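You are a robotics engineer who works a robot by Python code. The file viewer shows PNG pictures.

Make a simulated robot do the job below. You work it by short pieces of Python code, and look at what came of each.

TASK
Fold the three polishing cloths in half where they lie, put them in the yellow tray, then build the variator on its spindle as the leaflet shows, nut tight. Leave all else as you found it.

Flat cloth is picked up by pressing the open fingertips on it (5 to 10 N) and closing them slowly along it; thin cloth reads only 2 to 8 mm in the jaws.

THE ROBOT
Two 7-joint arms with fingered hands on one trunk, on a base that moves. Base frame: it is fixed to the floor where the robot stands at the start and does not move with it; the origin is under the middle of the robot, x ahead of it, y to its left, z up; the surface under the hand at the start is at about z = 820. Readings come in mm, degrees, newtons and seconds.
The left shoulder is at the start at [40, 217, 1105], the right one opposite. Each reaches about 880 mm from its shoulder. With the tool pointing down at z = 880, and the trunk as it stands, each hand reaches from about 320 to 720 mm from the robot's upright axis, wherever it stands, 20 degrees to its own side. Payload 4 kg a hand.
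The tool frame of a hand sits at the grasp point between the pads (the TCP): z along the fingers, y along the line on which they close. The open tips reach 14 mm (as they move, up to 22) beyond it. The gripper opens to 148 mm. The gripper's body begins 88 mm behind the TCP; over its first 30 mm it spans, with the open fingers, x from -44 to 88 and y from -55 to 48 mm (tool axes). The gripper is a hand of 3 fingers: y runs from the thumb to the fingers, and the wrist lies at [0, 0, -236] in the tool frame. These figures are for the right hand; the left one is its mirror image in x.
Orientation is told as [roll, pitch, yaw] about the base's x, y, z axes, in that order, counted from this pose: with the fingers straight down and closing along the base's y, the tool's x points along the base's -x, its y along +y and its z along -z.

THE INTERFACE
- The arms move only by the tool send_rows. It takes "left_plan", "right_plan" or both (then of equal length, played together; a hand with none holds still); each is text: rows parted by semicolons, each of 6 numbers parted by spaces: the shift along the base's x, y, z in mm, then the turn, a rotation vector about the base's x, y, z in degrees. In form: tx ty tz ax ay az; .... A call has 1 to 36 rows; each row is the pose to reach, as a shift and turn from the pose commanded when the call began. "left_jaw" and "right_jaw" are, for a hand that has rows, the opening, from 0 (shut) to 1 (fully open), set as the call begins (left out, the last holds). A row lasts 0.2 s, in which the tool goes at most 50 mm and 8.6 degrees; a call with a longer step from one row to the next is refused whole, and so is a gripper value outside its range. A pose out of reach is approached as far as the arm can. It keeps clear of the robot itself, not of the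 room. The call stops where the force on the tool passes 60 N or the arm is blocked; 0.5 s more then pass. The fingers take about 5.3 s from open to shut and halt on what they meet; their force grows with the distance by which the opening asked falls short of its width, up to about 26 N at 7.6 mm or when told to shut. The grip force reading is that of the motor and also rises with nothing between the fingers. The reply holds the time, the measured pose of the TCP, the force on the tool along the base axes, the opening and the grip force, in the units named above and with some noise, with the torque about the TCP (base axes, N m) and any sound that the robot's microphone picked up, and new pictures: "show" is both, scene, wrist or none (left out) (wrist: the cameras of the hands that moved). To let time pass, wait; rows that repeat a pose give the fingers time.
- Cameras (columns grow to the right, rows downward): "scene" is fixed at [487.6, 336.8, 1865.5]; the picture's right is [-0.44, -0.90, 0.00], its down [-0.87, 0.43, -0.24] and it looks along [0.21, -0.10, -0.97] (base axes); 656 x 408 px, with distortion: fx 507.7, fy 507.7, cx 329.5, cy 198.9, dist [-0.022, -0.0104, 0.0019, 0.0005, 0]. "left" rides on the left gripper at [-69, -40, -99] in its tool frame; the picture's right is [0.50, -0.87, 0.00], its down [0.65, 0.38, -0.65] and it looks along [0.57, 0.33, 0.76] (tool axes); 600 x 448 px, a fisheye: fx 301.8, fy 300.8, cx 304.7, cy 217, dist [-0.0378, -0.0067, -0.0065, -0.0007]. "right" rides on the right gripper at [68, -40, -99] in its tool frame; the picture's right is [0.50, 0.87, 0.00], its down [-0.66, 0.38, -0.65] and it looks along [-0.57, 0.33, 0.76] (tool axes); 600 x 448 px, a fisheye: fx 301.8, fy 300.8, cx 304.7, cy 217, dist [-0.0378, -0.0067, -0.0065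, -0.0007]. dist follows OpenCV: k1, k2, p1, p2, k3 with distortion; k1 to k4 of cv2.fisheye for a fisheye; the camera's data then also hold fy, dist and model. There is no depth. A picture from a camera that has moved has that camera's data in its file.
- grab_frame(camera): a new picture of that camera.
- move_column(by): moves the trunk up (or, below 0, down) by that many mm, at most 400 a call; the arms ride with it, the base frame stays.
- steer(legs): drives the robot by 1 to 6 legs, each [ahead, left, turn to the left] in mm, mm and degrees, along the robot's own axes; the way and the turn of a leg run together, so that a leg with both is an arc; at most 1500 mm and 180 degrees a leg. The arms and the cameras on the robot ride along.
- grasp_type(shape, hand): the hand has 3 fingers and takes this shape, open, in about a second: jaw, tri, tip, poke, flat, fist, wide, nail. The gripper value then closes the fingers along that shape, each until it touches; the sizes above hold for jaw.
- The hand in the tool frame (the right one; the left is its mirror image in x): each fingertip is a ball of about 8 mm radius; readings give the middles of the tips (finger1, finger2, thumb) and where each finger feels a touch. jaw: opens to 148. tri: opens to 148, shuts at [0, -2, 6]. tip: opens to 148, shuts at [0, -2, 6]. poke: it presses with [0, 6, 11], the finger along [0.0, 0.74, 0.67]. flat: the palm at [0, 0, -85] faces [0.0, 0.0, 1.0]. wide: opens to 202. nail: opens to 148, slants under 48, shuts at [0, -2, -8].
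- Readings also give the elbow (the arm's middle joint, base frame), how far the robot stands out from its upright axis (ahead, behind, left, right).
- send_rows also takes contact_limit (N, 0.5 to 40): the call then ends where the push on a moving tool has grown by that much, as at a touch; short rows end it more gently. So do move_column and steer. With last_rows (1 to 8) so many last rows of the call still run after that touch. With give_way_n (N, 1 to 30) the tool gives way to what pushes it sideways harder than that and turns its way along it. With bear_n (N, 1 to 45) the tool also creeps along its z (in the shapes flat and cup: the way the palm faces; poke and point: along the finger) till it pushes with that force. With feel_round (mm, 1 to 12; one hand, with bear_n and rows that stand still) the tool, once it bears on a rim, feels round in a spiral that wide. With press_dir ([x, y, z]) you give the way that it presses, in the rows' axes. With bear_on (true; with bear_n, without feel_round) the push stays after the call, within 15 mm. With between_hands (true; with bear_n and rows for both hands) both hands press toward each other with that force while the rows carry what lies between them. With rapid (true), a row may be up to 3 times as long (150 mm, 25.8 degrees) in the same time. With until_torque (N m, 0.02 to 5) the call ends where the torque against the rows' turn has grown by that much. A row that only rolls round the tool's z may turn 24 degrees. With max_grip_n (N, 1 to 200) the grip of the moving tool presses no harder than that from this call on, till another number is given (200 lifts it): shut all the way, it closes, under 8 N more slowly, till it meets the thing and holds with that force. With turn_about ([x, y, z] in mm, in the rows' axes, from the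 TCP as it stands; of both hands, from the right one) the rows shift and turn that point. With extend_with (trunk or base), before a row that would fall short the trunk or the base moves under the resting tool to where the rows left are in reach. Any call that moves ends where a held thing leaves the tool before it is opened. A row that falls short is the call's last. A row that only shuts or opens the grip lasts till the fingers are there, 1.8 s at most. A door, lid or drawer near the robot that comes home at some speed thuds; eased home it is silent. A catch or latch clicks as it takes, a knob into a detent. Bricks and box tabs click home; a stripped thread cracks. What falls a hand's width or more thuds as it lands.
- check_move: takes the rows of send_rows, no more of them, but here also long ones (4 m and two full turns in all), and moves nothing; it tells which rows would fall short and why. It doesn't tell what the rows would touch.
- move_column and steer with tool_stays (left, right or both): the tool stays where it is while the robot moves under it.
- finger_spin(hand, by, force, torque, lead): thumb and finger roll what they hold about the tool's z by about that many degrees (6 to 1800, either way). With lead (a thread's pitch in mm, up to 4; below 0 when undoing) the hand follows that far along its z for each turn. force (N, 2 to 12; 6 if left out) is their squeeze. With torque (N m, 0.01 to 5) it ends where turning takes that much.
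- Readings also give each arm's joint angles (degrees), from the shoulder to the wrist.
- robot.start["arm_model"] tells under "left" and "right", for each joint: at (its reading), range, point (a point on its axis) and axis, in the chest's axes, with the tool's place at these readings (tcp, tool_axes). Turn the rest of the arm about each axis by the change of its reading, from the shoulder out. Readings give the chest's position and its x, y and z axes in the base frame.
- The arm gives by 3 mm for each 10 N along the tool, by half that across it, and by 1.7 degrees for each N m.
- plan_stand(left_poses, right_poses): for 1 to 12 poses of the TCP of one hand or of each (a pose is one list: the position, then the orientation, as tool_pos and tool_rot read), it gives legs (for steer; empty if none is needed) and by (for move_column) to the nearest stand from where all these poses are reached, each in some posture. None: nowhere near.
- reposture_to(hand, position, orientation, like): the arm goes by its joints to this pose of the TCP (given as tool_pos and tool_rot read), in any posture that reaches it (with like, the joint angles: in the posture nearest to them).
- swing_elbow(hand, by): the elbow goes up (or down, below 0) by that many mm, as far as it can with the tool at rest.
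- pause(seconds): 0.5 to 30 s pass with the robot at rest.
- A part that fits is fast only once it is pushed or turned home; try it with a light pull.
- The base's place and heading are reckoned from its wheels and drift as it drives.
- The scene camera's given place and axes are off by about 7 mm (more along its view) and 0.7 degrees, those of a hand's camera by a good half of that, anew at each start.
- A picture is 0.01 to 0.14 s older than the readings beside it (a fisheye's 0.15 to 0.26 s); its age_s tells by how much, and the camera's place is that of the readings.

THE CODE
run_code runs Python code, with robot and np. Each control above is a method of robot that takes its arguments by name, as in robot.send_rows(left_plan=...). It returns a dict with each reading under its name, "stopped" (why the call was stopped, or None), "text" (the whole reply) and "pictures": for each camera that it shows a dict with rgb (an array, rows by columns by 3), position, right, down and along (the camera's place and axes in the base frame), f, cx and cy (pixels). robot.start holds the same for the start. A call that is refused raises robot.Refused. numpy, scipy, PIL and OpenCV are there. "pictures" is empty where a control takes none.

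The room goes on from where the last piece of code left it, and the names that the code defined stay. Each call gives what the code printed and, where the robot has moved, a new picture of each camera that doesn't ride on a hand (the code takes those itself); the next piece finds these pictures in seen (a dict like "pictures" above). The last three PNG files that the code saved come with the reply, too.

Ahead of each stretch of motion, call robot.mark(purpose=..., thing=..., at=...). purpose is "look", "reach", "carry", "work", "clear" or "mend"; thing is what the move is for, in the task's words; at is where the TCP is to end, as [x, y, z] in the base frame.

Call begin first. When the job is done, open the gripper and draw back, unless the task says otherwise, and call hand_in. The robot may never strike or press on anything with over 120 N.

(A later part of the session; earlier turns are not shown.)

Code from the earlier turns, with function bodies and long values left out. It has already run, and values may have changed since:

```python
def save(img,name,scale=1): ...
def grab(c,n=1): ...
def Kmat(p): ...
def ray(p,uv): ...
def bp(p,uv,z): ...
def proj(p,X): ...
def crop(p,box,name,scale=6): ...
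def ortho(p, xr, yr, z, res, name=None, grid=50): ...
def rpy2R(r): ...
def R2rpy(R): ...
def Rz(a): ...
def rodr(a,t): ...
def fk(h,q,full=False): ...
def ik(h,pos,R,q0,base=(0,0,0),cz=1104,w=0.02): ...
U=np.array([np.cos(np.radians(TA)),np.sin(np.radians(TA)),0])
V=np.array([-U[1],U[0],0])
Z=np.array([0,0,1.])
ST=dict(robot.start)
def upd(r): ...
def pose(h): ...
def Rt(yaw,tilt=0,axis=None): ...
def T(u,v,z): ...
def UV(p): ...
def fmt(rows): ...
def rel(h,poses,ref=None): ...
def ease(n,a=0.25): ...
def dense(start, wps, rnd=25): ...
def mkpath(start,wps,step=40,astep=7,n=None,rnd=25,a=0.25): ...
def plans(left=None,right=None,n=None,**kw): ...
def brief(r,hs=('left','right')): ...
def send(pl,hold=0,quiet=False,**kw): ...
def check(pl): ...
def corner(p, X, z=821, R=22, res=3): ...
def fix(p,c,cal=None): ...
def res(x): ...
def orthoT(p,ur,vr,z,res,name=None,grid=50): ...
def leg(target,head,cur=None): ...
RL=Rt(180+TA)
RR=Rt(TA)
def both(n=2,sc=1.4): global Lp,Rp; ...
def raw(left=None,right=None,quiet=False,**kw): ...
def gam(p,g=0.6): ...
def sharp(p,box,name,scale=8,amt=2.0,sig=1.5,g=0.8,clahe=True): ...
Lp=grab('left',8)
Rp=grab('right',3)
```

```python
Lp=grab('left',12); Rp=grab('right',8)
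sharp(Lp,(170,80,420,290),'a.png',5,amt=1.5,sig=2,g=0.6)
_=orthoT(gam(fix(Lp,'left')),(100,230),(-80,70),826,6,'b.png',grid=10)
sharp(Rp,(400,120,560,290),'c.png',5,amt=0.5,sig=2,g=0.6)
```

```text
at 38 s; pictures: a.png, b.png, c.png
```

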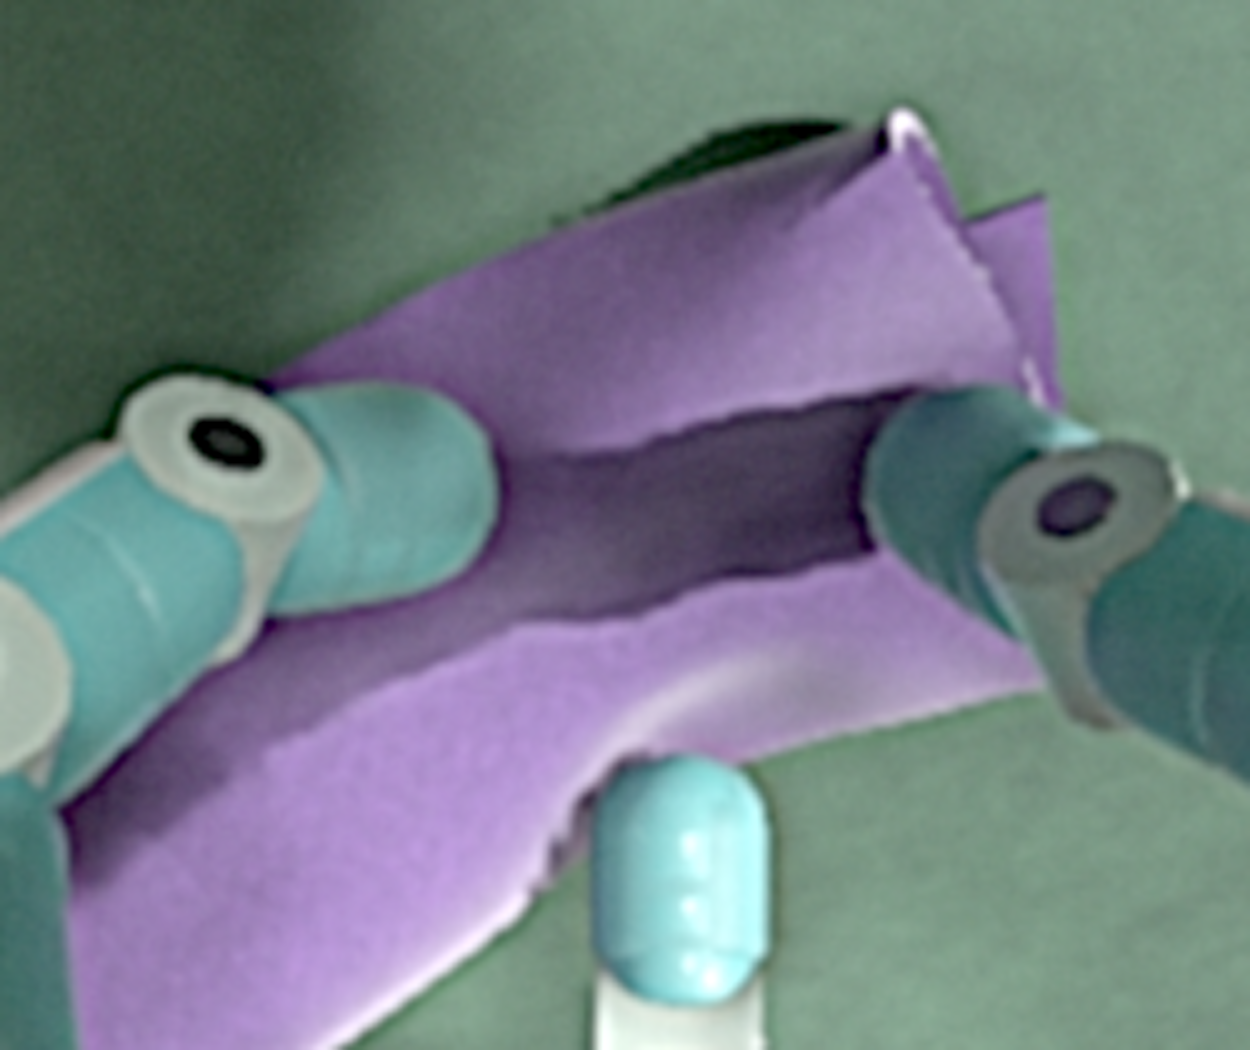

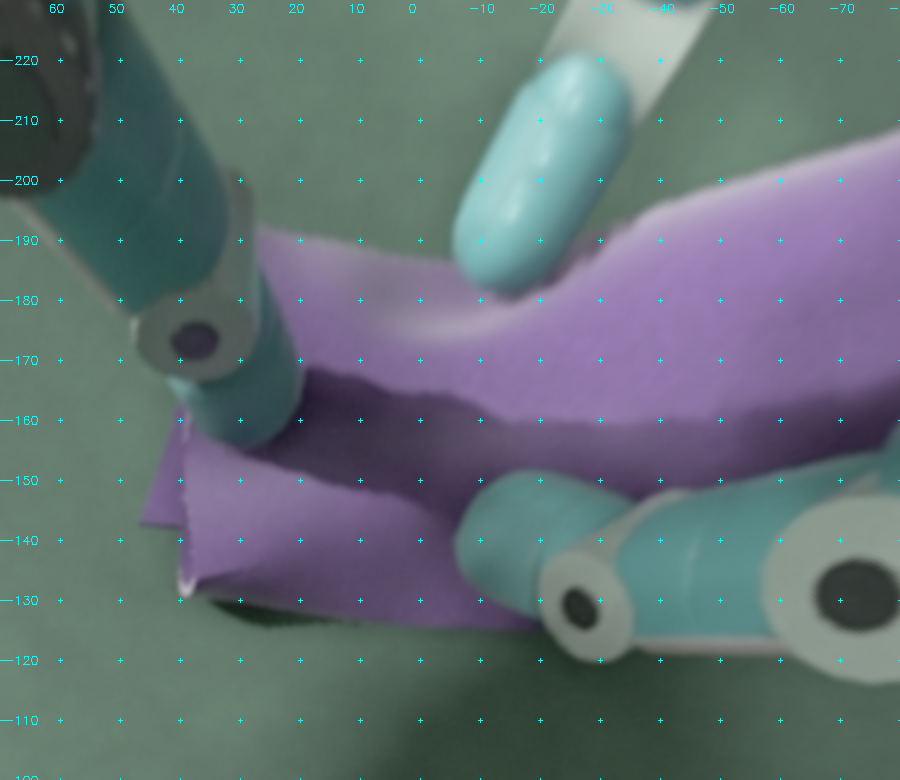

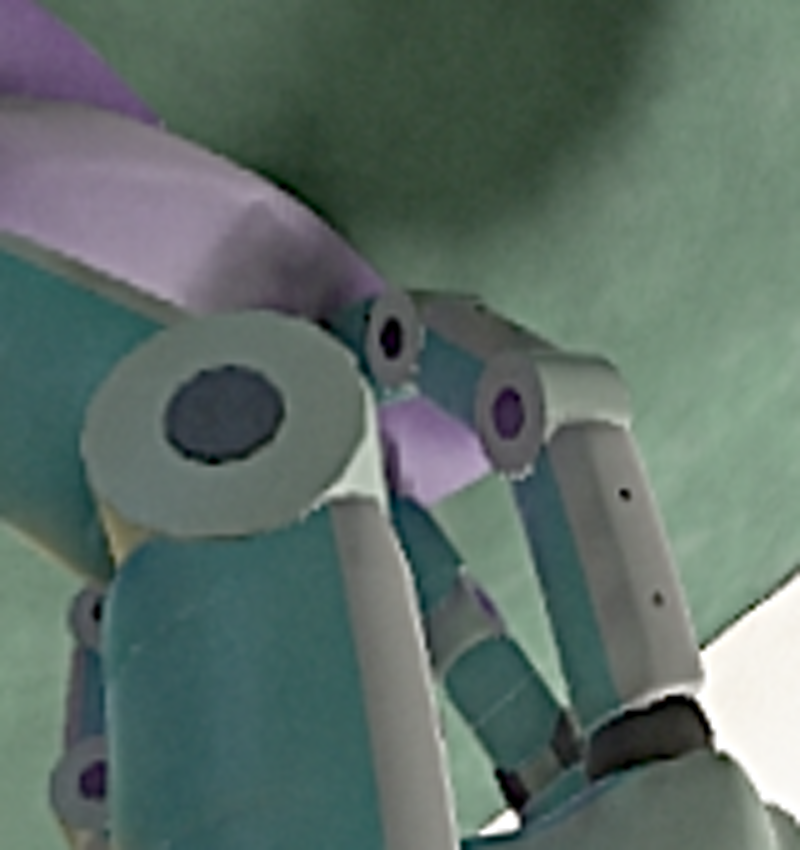

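```python
r=raw(left=[Z*8-U*1,Z*10-U*5,Z*4-U*6,-U*6-Z*1,-U*6-Z*3.5],left_jaw=0.24)
both(3)
```

```text
t 39.0 stopped stopped in row 4 (left hand): the held thing left the tool; the commanded pose is now the measured one
  left [560.7, -71.9, 845.3] [0.1, -0.1, 173.0] F [3.7, 2.5, 1.6] T [-0.54, 0.6, 0.01] open 33.6 grip 0.0 q [85.6, 13.3, -88.9, 109.5, -130.5, 111.4, 150.1]
  extra {"left joints allow a turn about the tool's z of": [330.0, -40.0], 'stopped in row 4 (left hand)': 'the held thing left the tool; the commanded pose is now the measured one'}
at 39 s; pictures: scene, w.png
```

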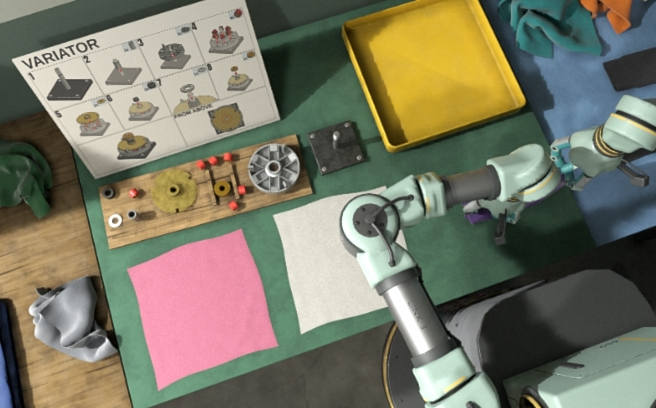

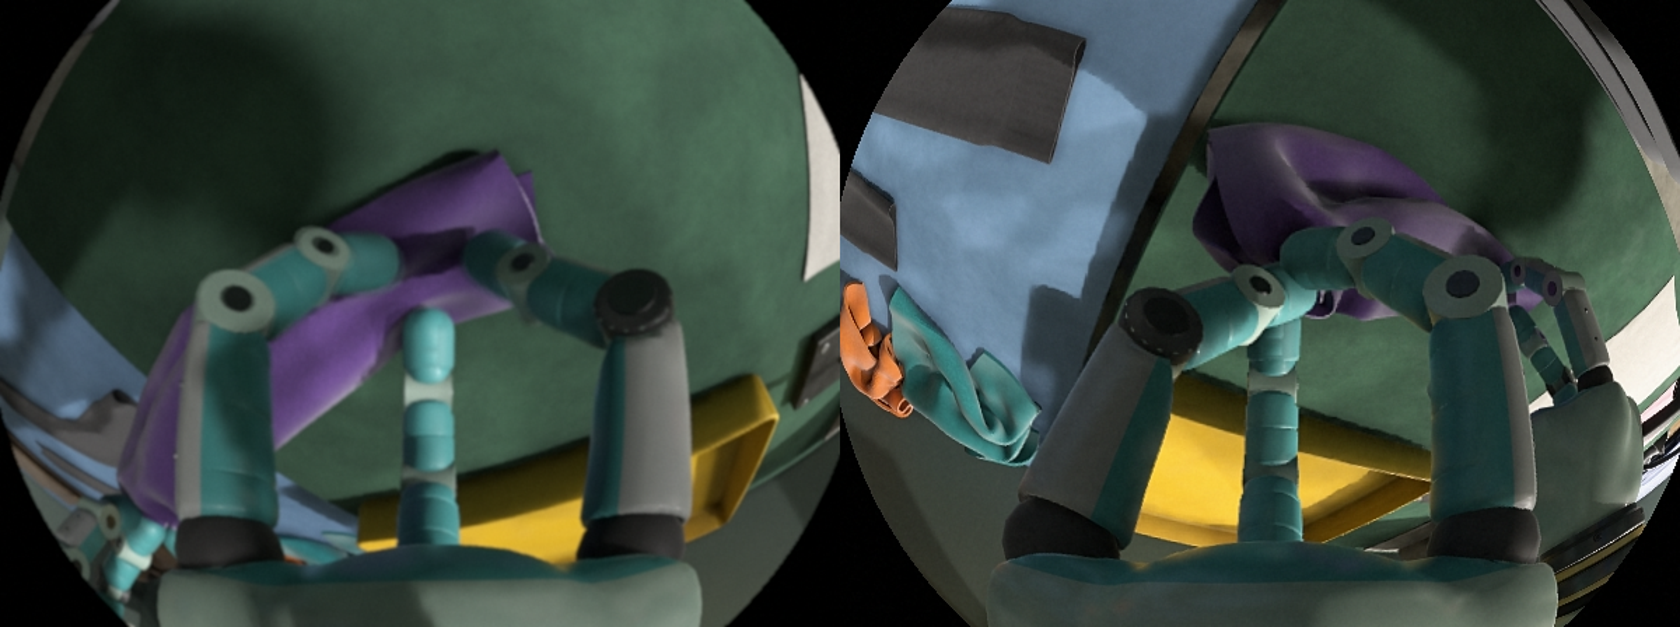

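```python
r=raw(left=[-Z*4,-Z*7,-Z*8.5]); print(ST['left_fingertips'])
both(2)
```

```text
t 40.2 stopped None
  left [560.9, -72.0, 838.5] [0.0, -0.1, 173.0] F [4.0, 2.4, 6.2] T [-0.38, 0.79, 0.04] open 36.3 grip 0.1 q [84.9, 13.2, -89.4, 109.2, -131.1, 111.0, 150.2]
  extra {"left joints allow a turn about the tool's z of": [330.0, -40.0]}
[[-22.0, 13.1, 5.9], [22.0, 11.6, 5.8], [-0.2, -24.7, 5.4]]
at 40 s; pictures: scene, w.png
```

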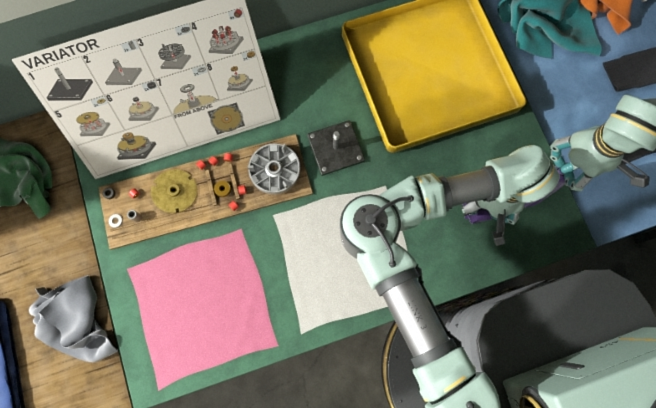

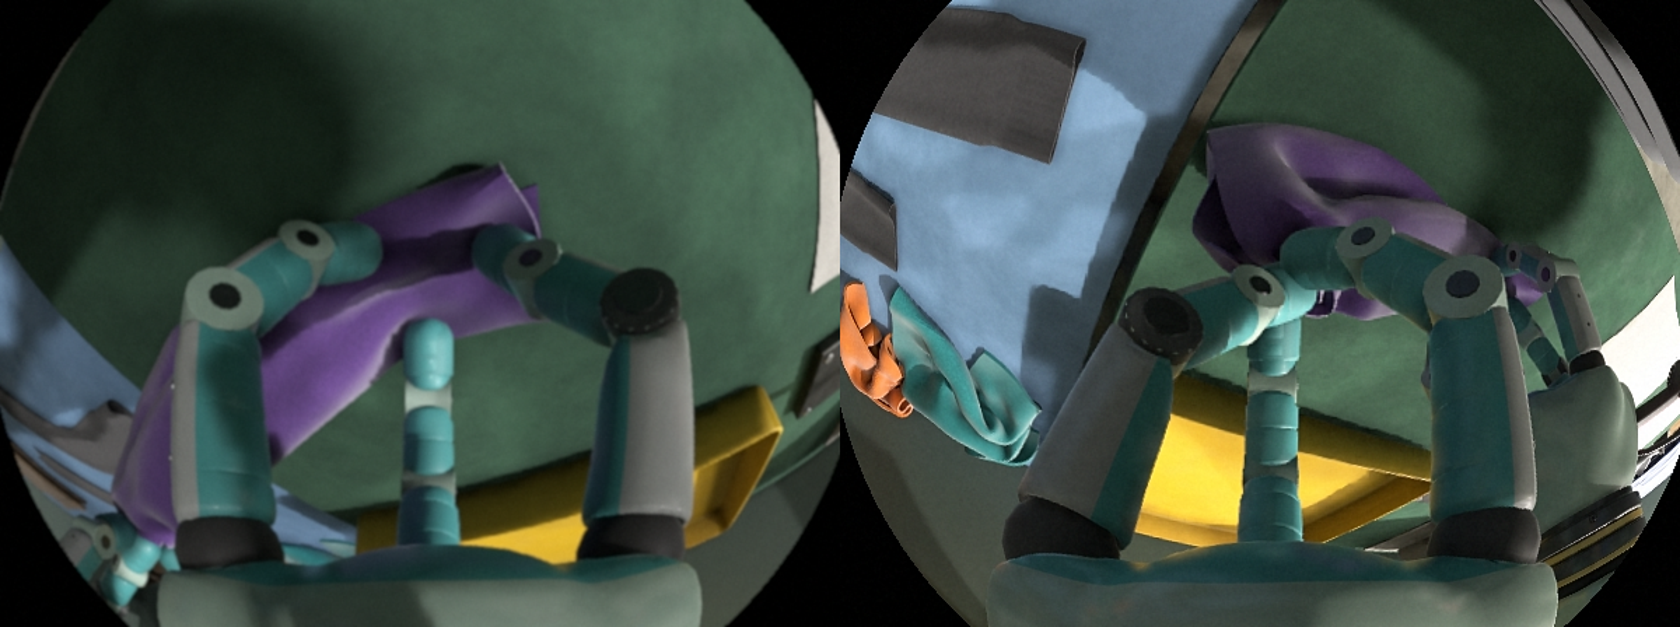

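```python
r=raw(left=[(0,0,0)]*8,left_jaw=0,max_grip_n=12); print(ST['left_fingertips'])
both(3); sharp(Lp,(170,80,420,290),'a.png',5,amt=1.5,sig=2,g=0.6)
```

```text
t 42.4 stopped None
  left [560.7, -72.6, 838.9] [0.2, -0.1, 173.0] F [4.0, 1.5, 7.0] T [-0.5, 0.82, -0.01] open 0.0 grip 12.0 q [84.9, 13.3, -89.3, 109.2, -131.1, 110.9, 150.2]
  extra {'left_mean force': [4.27, 3.33, 7.14], 'right_mean force': [-0.04, -0.01, 0.0], "left joints allow a turn about the tool's z of": [330.0, -40.0]}
[[-9.6, 5.0, 6.7], [5.3, 0.9, 6.1], [-0.9, -7.3, 5.2]]
at 42 s; pictures: scene, w.png, a.png
```

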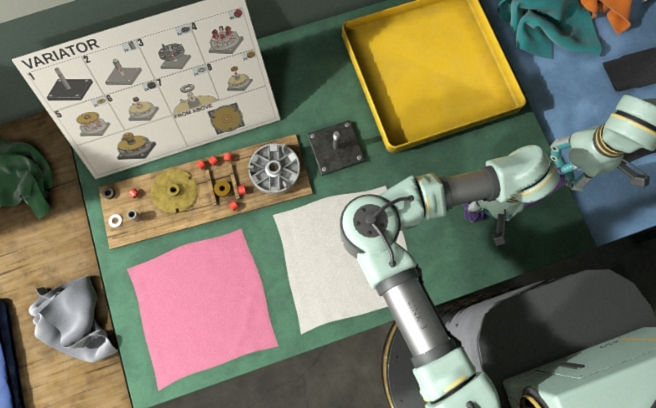

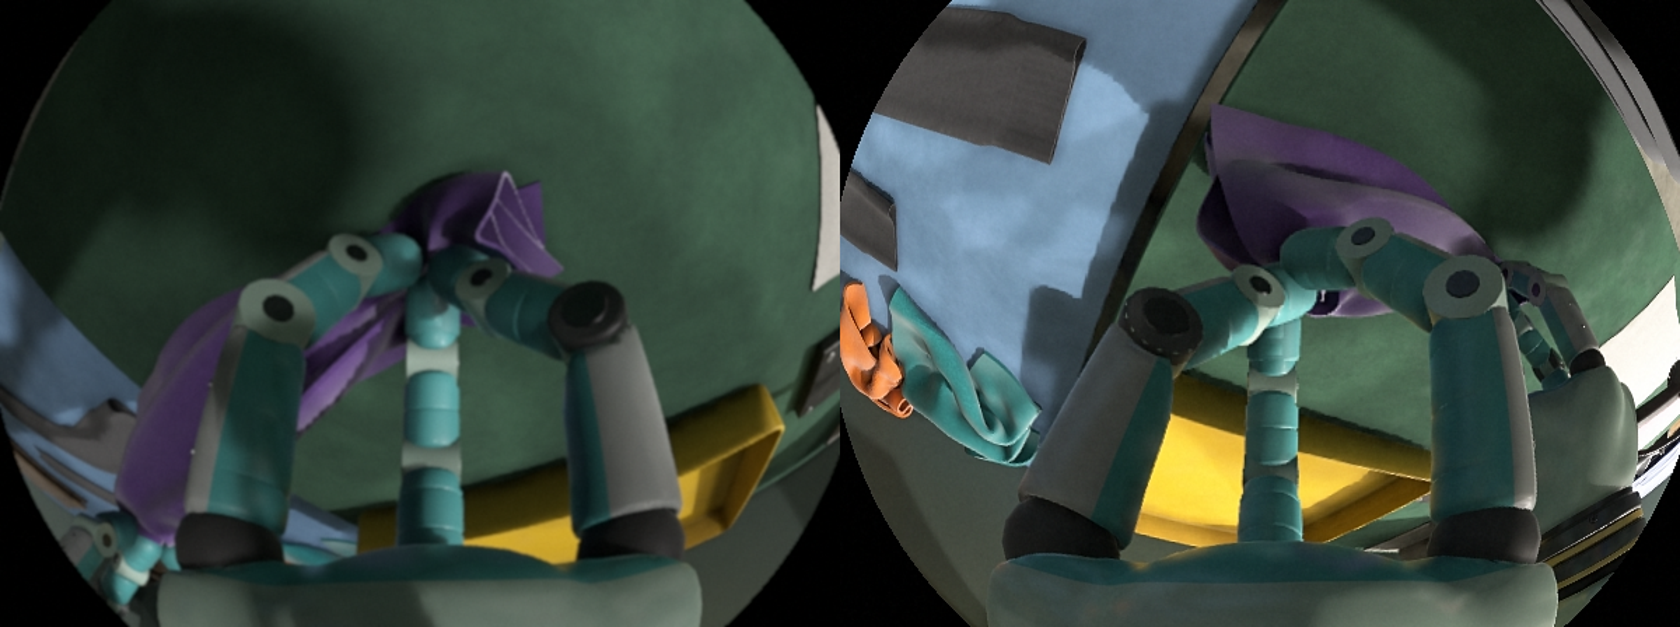

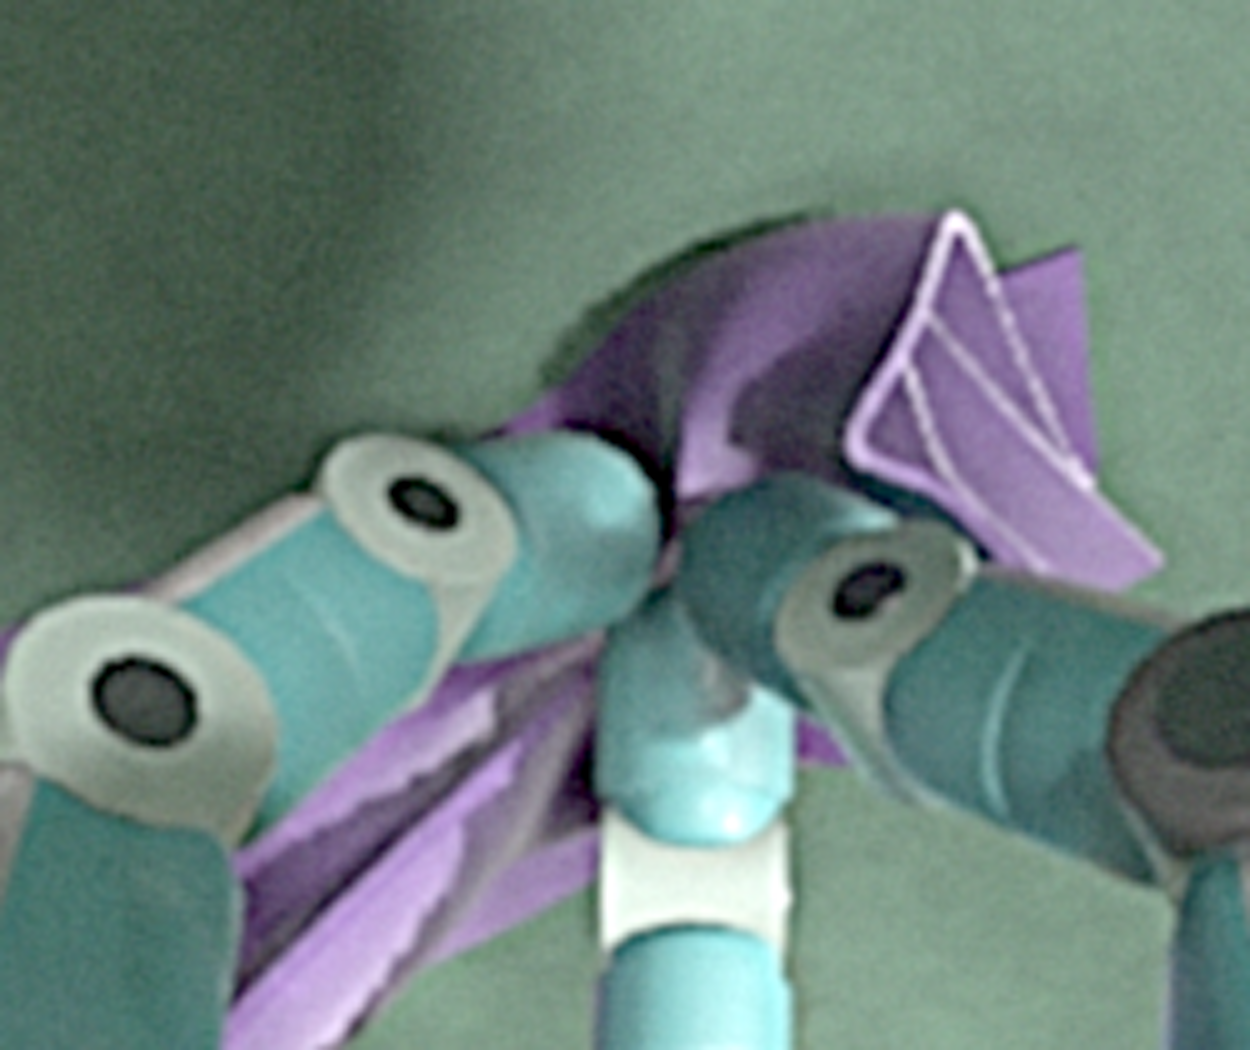

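```python
robot.mark(purpose='mend',thing='purple polishing cloth',at=T(156,5,880).round().tolist())
r=raw(left=[Z*z+V*z*0.15 for z in (4,10,17,25,33,41)]); print(ST['left_fingertips'])
both(3); sharp(Lp,(170,80,420,290),'a.png',5,amt=1.5,sig=2,g=0.6)
```

```text
t 44.7 stopped None
  left [561.7, -65.4, 877.9] [0.1, -0.1, 173.0] F [4.9, 2.0, 1.6] T [-0.48, 0.8, -0.01] open 0.0 grip 11.8 q [88.9, 14.3, -86.8, 110.4, -127.6, 113.8, 148.9]
  extra {"left joints allow a turn about the tool's z of": [330.0, -50.0]}
[[-9.6, 5.0, 6.7], [5.3, 0.9, 6.1], [-0.9, -7.3, 5.2]]
at 45 s; pictures: scene, w.png, a.png
```

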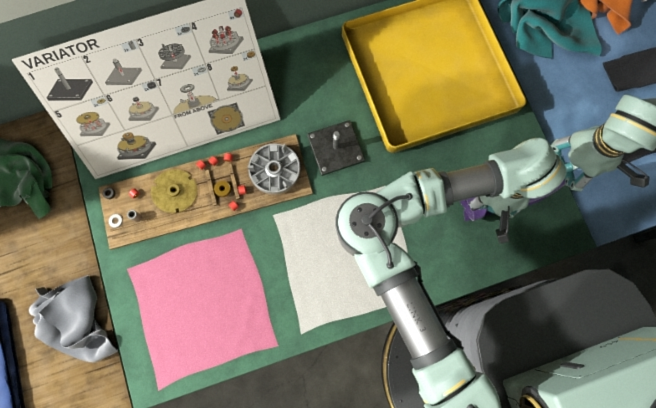

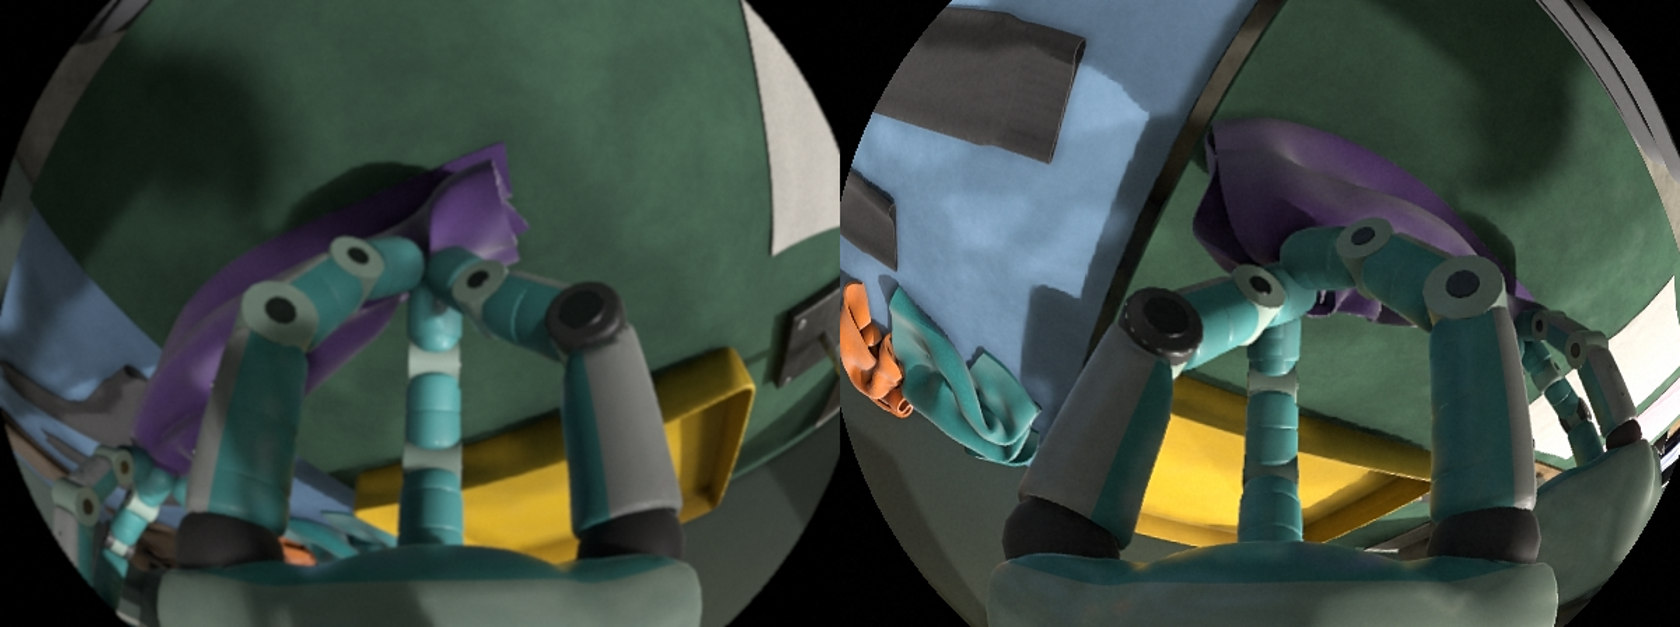

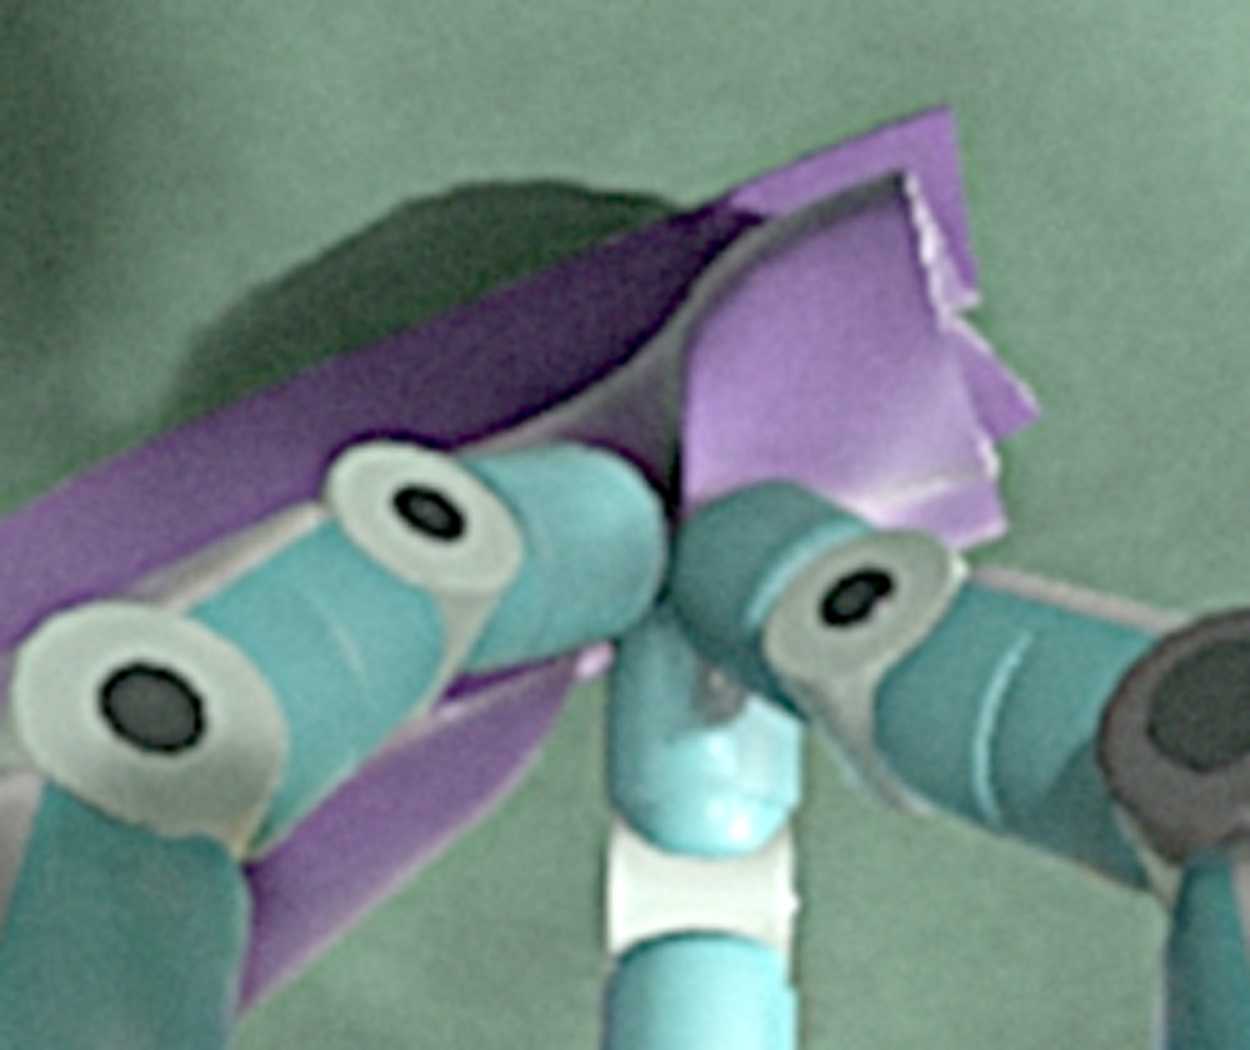

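```python
robot.mark(purpose='work',thing='purple polishing cloth',at=T(200,-78,985).round().tolist())
r=send(plans(left=[(T(158,14,940),RL),(T(165,50,980),RL),(T(200,88,985),RL)],right=[(T(162,-152,950),RR),(T(165,-116,980),RR),(T(200,-78,985),RR)],step=16))
print(ST['left_fingertips'])
both(3); S=grab('scene',3); crop(S,(370,100,656,330),'a.png',4)
```

```text
t 47.7 stopped None
  left [615.6, 10.6, 985.2] [0.2, -0.1, 172.6] F [4.3, 1.5, 1.8] T [-0.37, 0.7, -0.01] open 0.0 grip 12.1 q [102.2, 25.6, -84.3, 105.3, -117.6, 120.1, 130.1]
  right [594.2, -153.7, 985.2] [0.1, 0.0, -7.4] F [-0.2, -0.3, -0.6] T [0.08, -0.04, -0.04] open 7.8 grip 26.8 q [102.9, 26.6, -85.3, 106.0, -116.7, 119.2, 130.3]
  extra {"left joints allow a turn about the tool's z of": [300.0, -70.0], "right joints allow a turn about the tool's z of": [70.0, -300.0]}
[[-9.6, 5.0, 6.7], [5.3, 0.9, 6.1], [-0.9, -7.3, 5.2]]
at 48 s; pictures: scene, w.png, a.png
```

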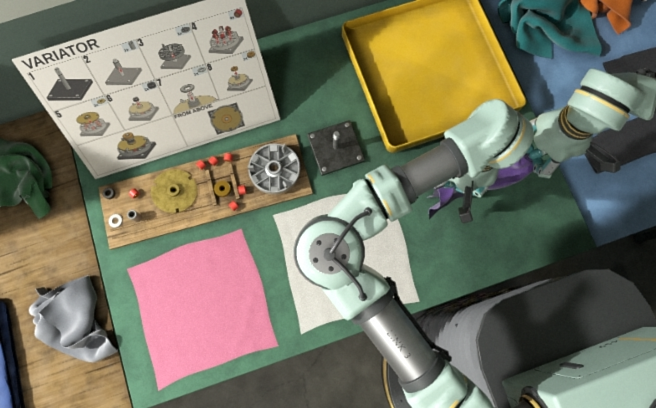

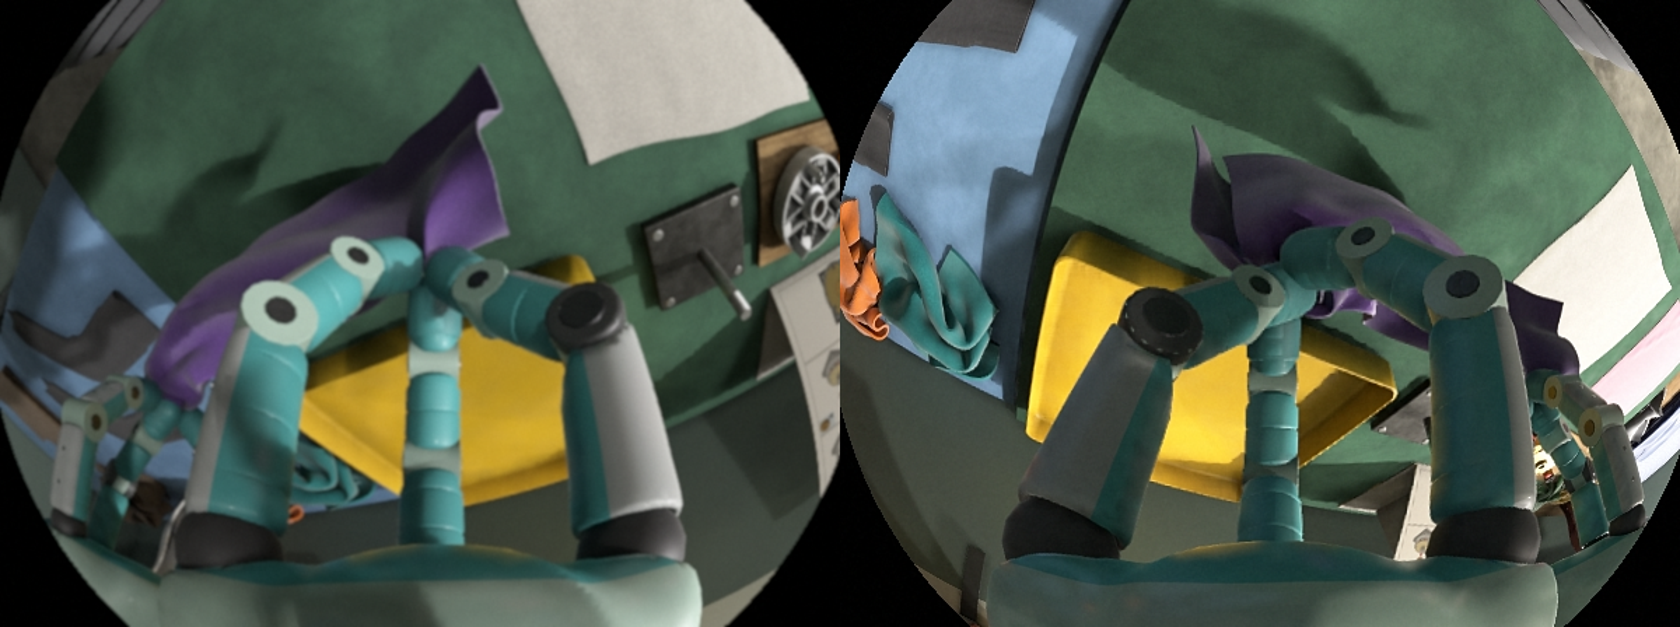

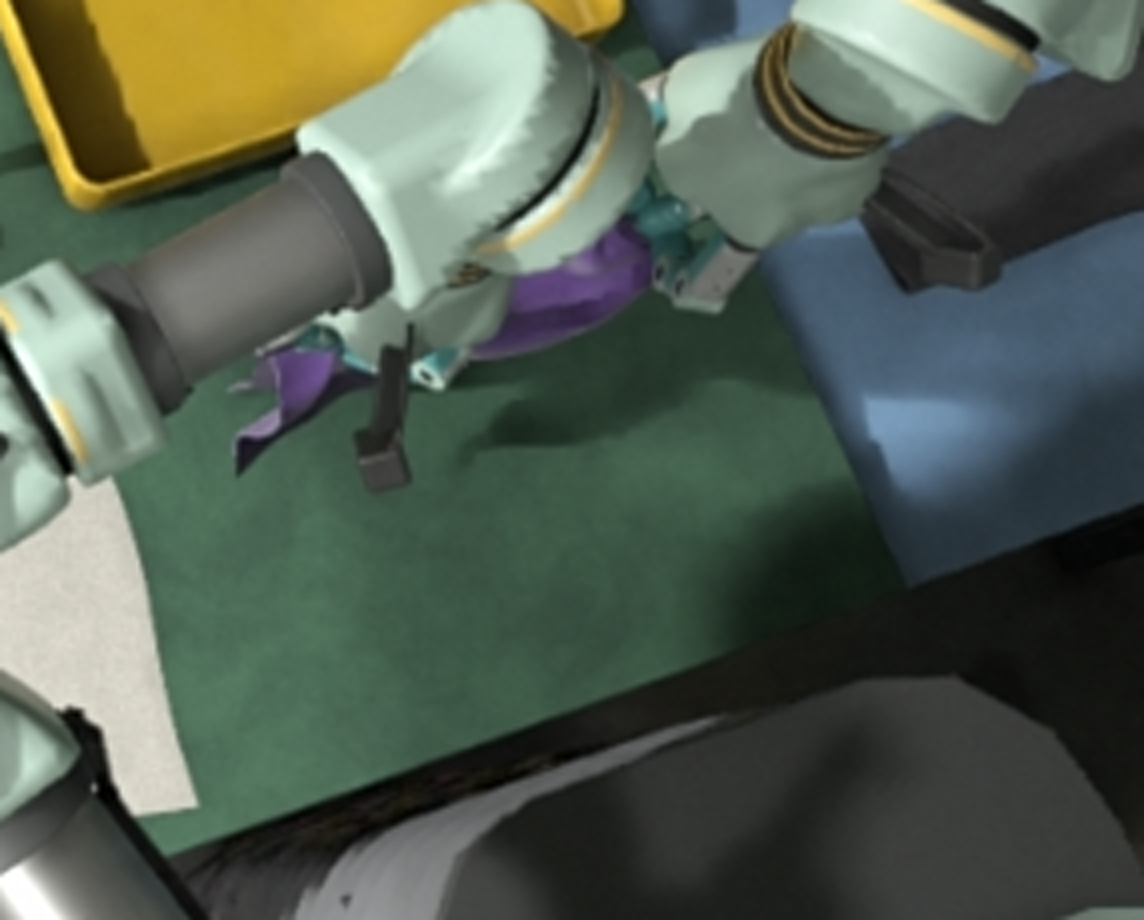

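```python
robot.mark(purpose='work',thing='purple polishing cloth',at=T(100,-78,846).round().tolist())
def lay(path,vl,vr,**kw):
    return plans(left=[(T(u,vl,z),RL) for u,z in path],right=[(T(u,vr,z),RR) for u,z in path],**kw)
r=send(lay([(290,978),(255,948),(135,868),(100,846)],90,-78,step=16,rnd=20))
both(3); S=grab('scene',3); crop(S,(370,100,656,330),'a.png',4)
```

```text
t 52.1 stopped None
  left [516.3, 24.2, 845.9] [-0.3, 0.0, 173.0] F [4.8, 1.9, 2.0] T [-0.45, 0.77, -0.01] open 0.0 grip 12.4 q [84.4, 27.2, -88.3, 130.0, -131.9, 113.6, 155.7]
  right [495.4, -142.1, 845.8] [-0.1, -0.2, -7.4] F [0.4, -0.3, 0.3] T [0.08, 0.03, -0.01] open 7.8 grip 25.8 q [85.1, 28.5, -89.1, 130.7, -131.3, 112.2, 155.4]
  extra {"left joints allow a turn about the tool's z of": [350.0, -40.0], "right joints allow a turn about the tool's z of": [40.0, -350.0]}
at 52 s; pictures: scene, w.png, a.png
```

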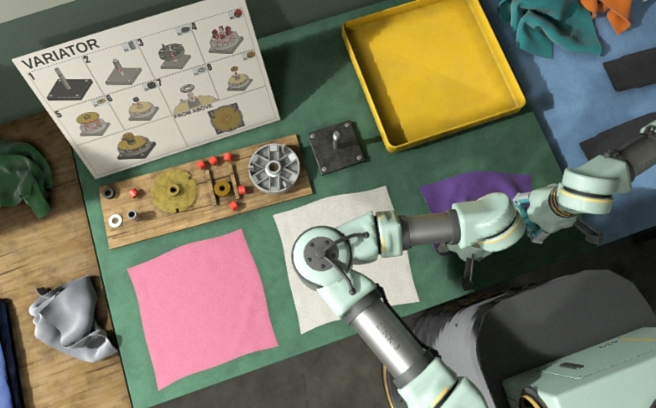

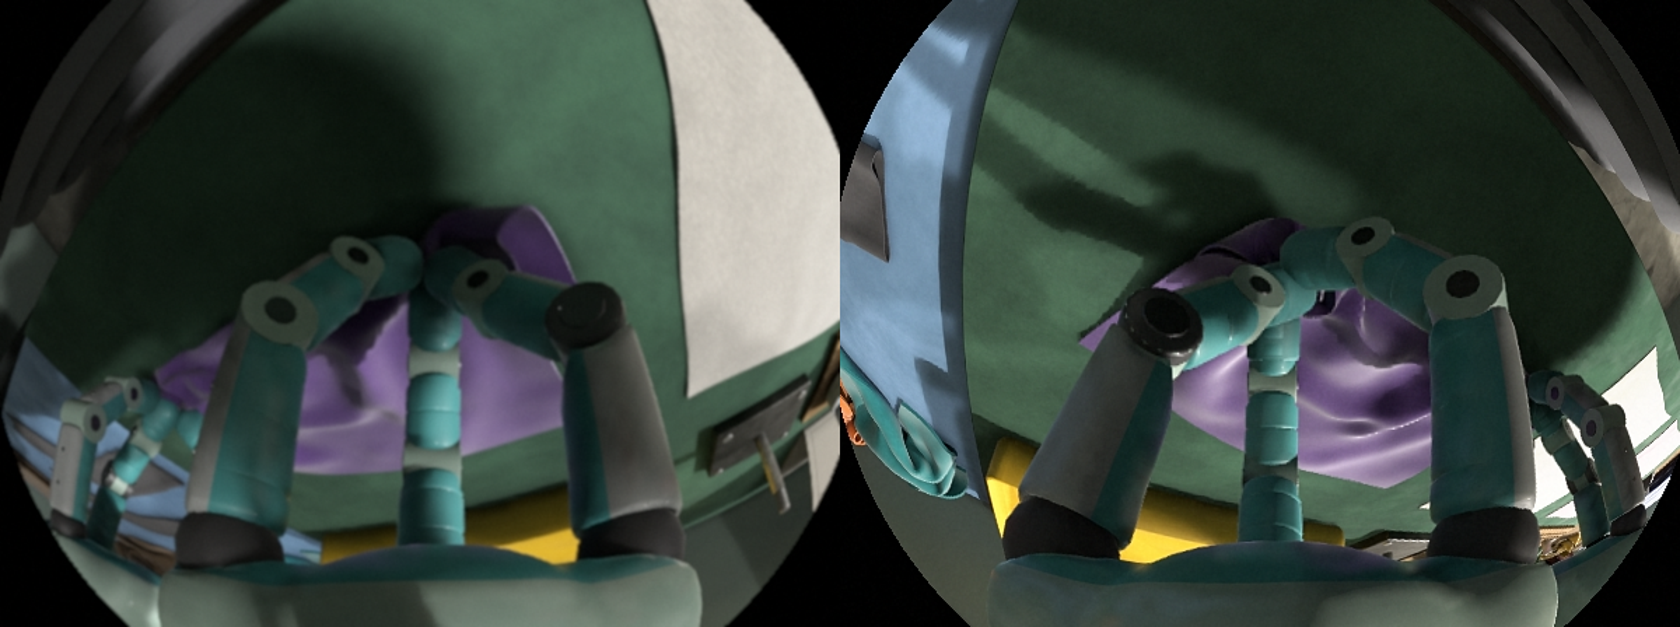

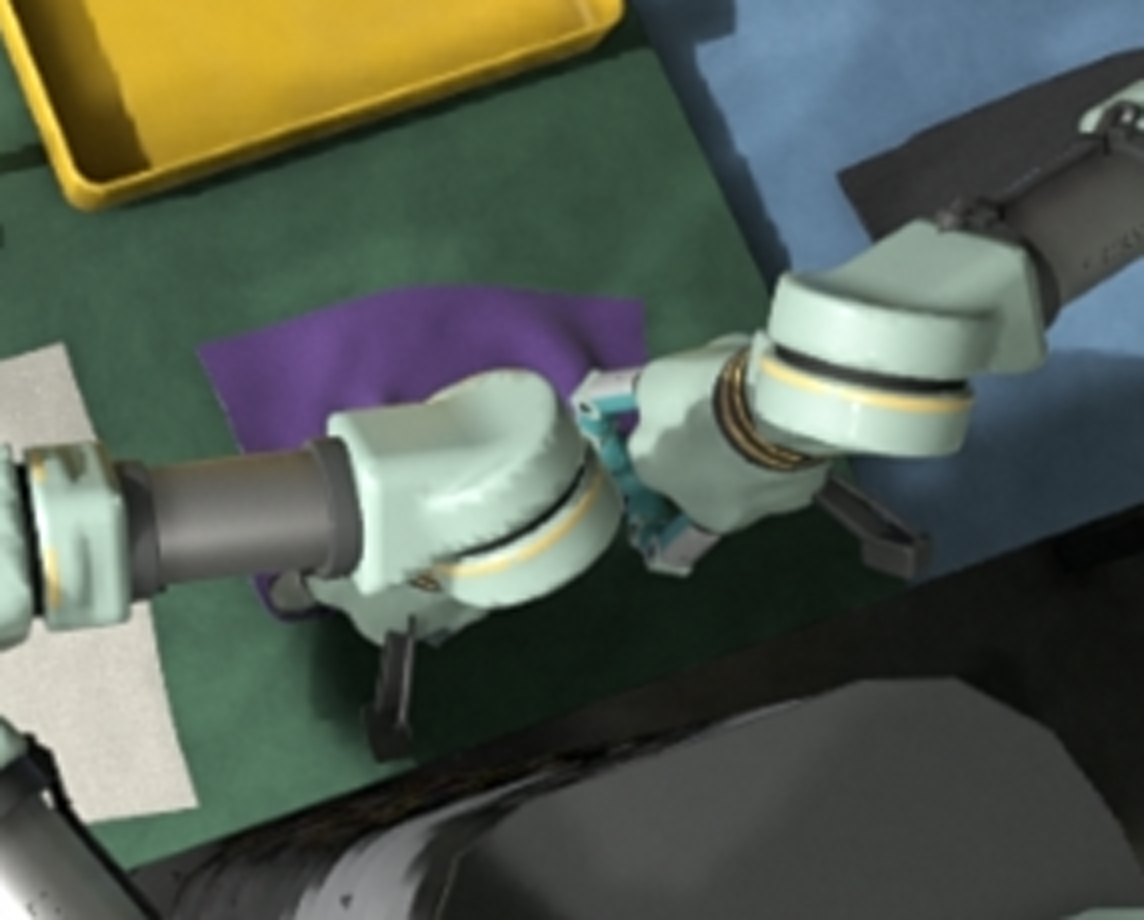

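```python
r=raw(left=[V*2-U*3,V*4-U*6,V*5-U*8],right=[-V*5-U*3,-V*11-U*6,-V*16-U*8],quiet=True); brief(r)
robot.mark(purpose='clear',thing='purple polishing cloth',at=T(120,-110,960).round().tolist())
zs=[0,0,1,3,7,14,26,44,66,88,104,112]
r=raw(left=[Z*z+V*z*0.15+U*max(0,z-30)*0.4 for z in zs],right=[Z*z-V*z*0.15+U*max(0,z-30)*0.4 for z in zs],left_jaw=0.36,right_jaw=0.36)
both(3); _=orthoT(gam(fix(Rp,'right')),(20,320),(-190,190),822,2.5,'a.png'); _=orthoT(gam(fix(Lp,'left')),(20,320),(-190,190),822,2.5,'b.png')
```

```text
t 53.3 stopped None
  left [508.8, 30.3, 845.6] [-0.3, 0.0, 173.0] F [4.8, 1.8, 1.5] T [-0.53, 0.79, -0.01] open 0.0 grip 11.2 q [84.1, 27.9, -88.2, 132.1, -132.2, 113.9, 156.8]
  right [485.4, -156.7, 845.8] [0.0, -0.2, -7.4] F [0.3, 1.0, -0.1] T [-0.02, 0.0, -0.02] open 7.8 grip 26.3 q [84.9, 31.3, -89.0, 133.6, -131.4, 112.3, 155.5]
  extra {"left joints allow a turn about the tool's z of": [350.0, -40.0], "right joints allow a turn about the tool's z of": [40.0, -350.0]}
t 57.1 stopped None
  left [543.4, 43.0, 957.9] [-0.3, 0.0, 173.0] F [4.3, 2.3, 1.8] T [-0.51, 0.7, -0.03] open 53.3 grip 0.1 q [97.5, 30.7, -80.4, 124.6, -118.4, 120.6, 144.4]
  right [515.5, -177.7, 958.3] [-0.1, -0.1, -7.4] F [-0.2, -0.2, -0.5] T [0.05, -0.07, -0.02] open 51.9 grip 0.0 q [98.5, 34.0, -81.3, 125.8, -117.3, 119.4, 142.6]
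  extra {"left joints allow a turn about the tool's z of": [320.0, -50.0], "right joints allow a turn about the tool's z of": [60.0, -320.0]}
at 57 s; pictures: scene, w.png, a.png, b.png
```

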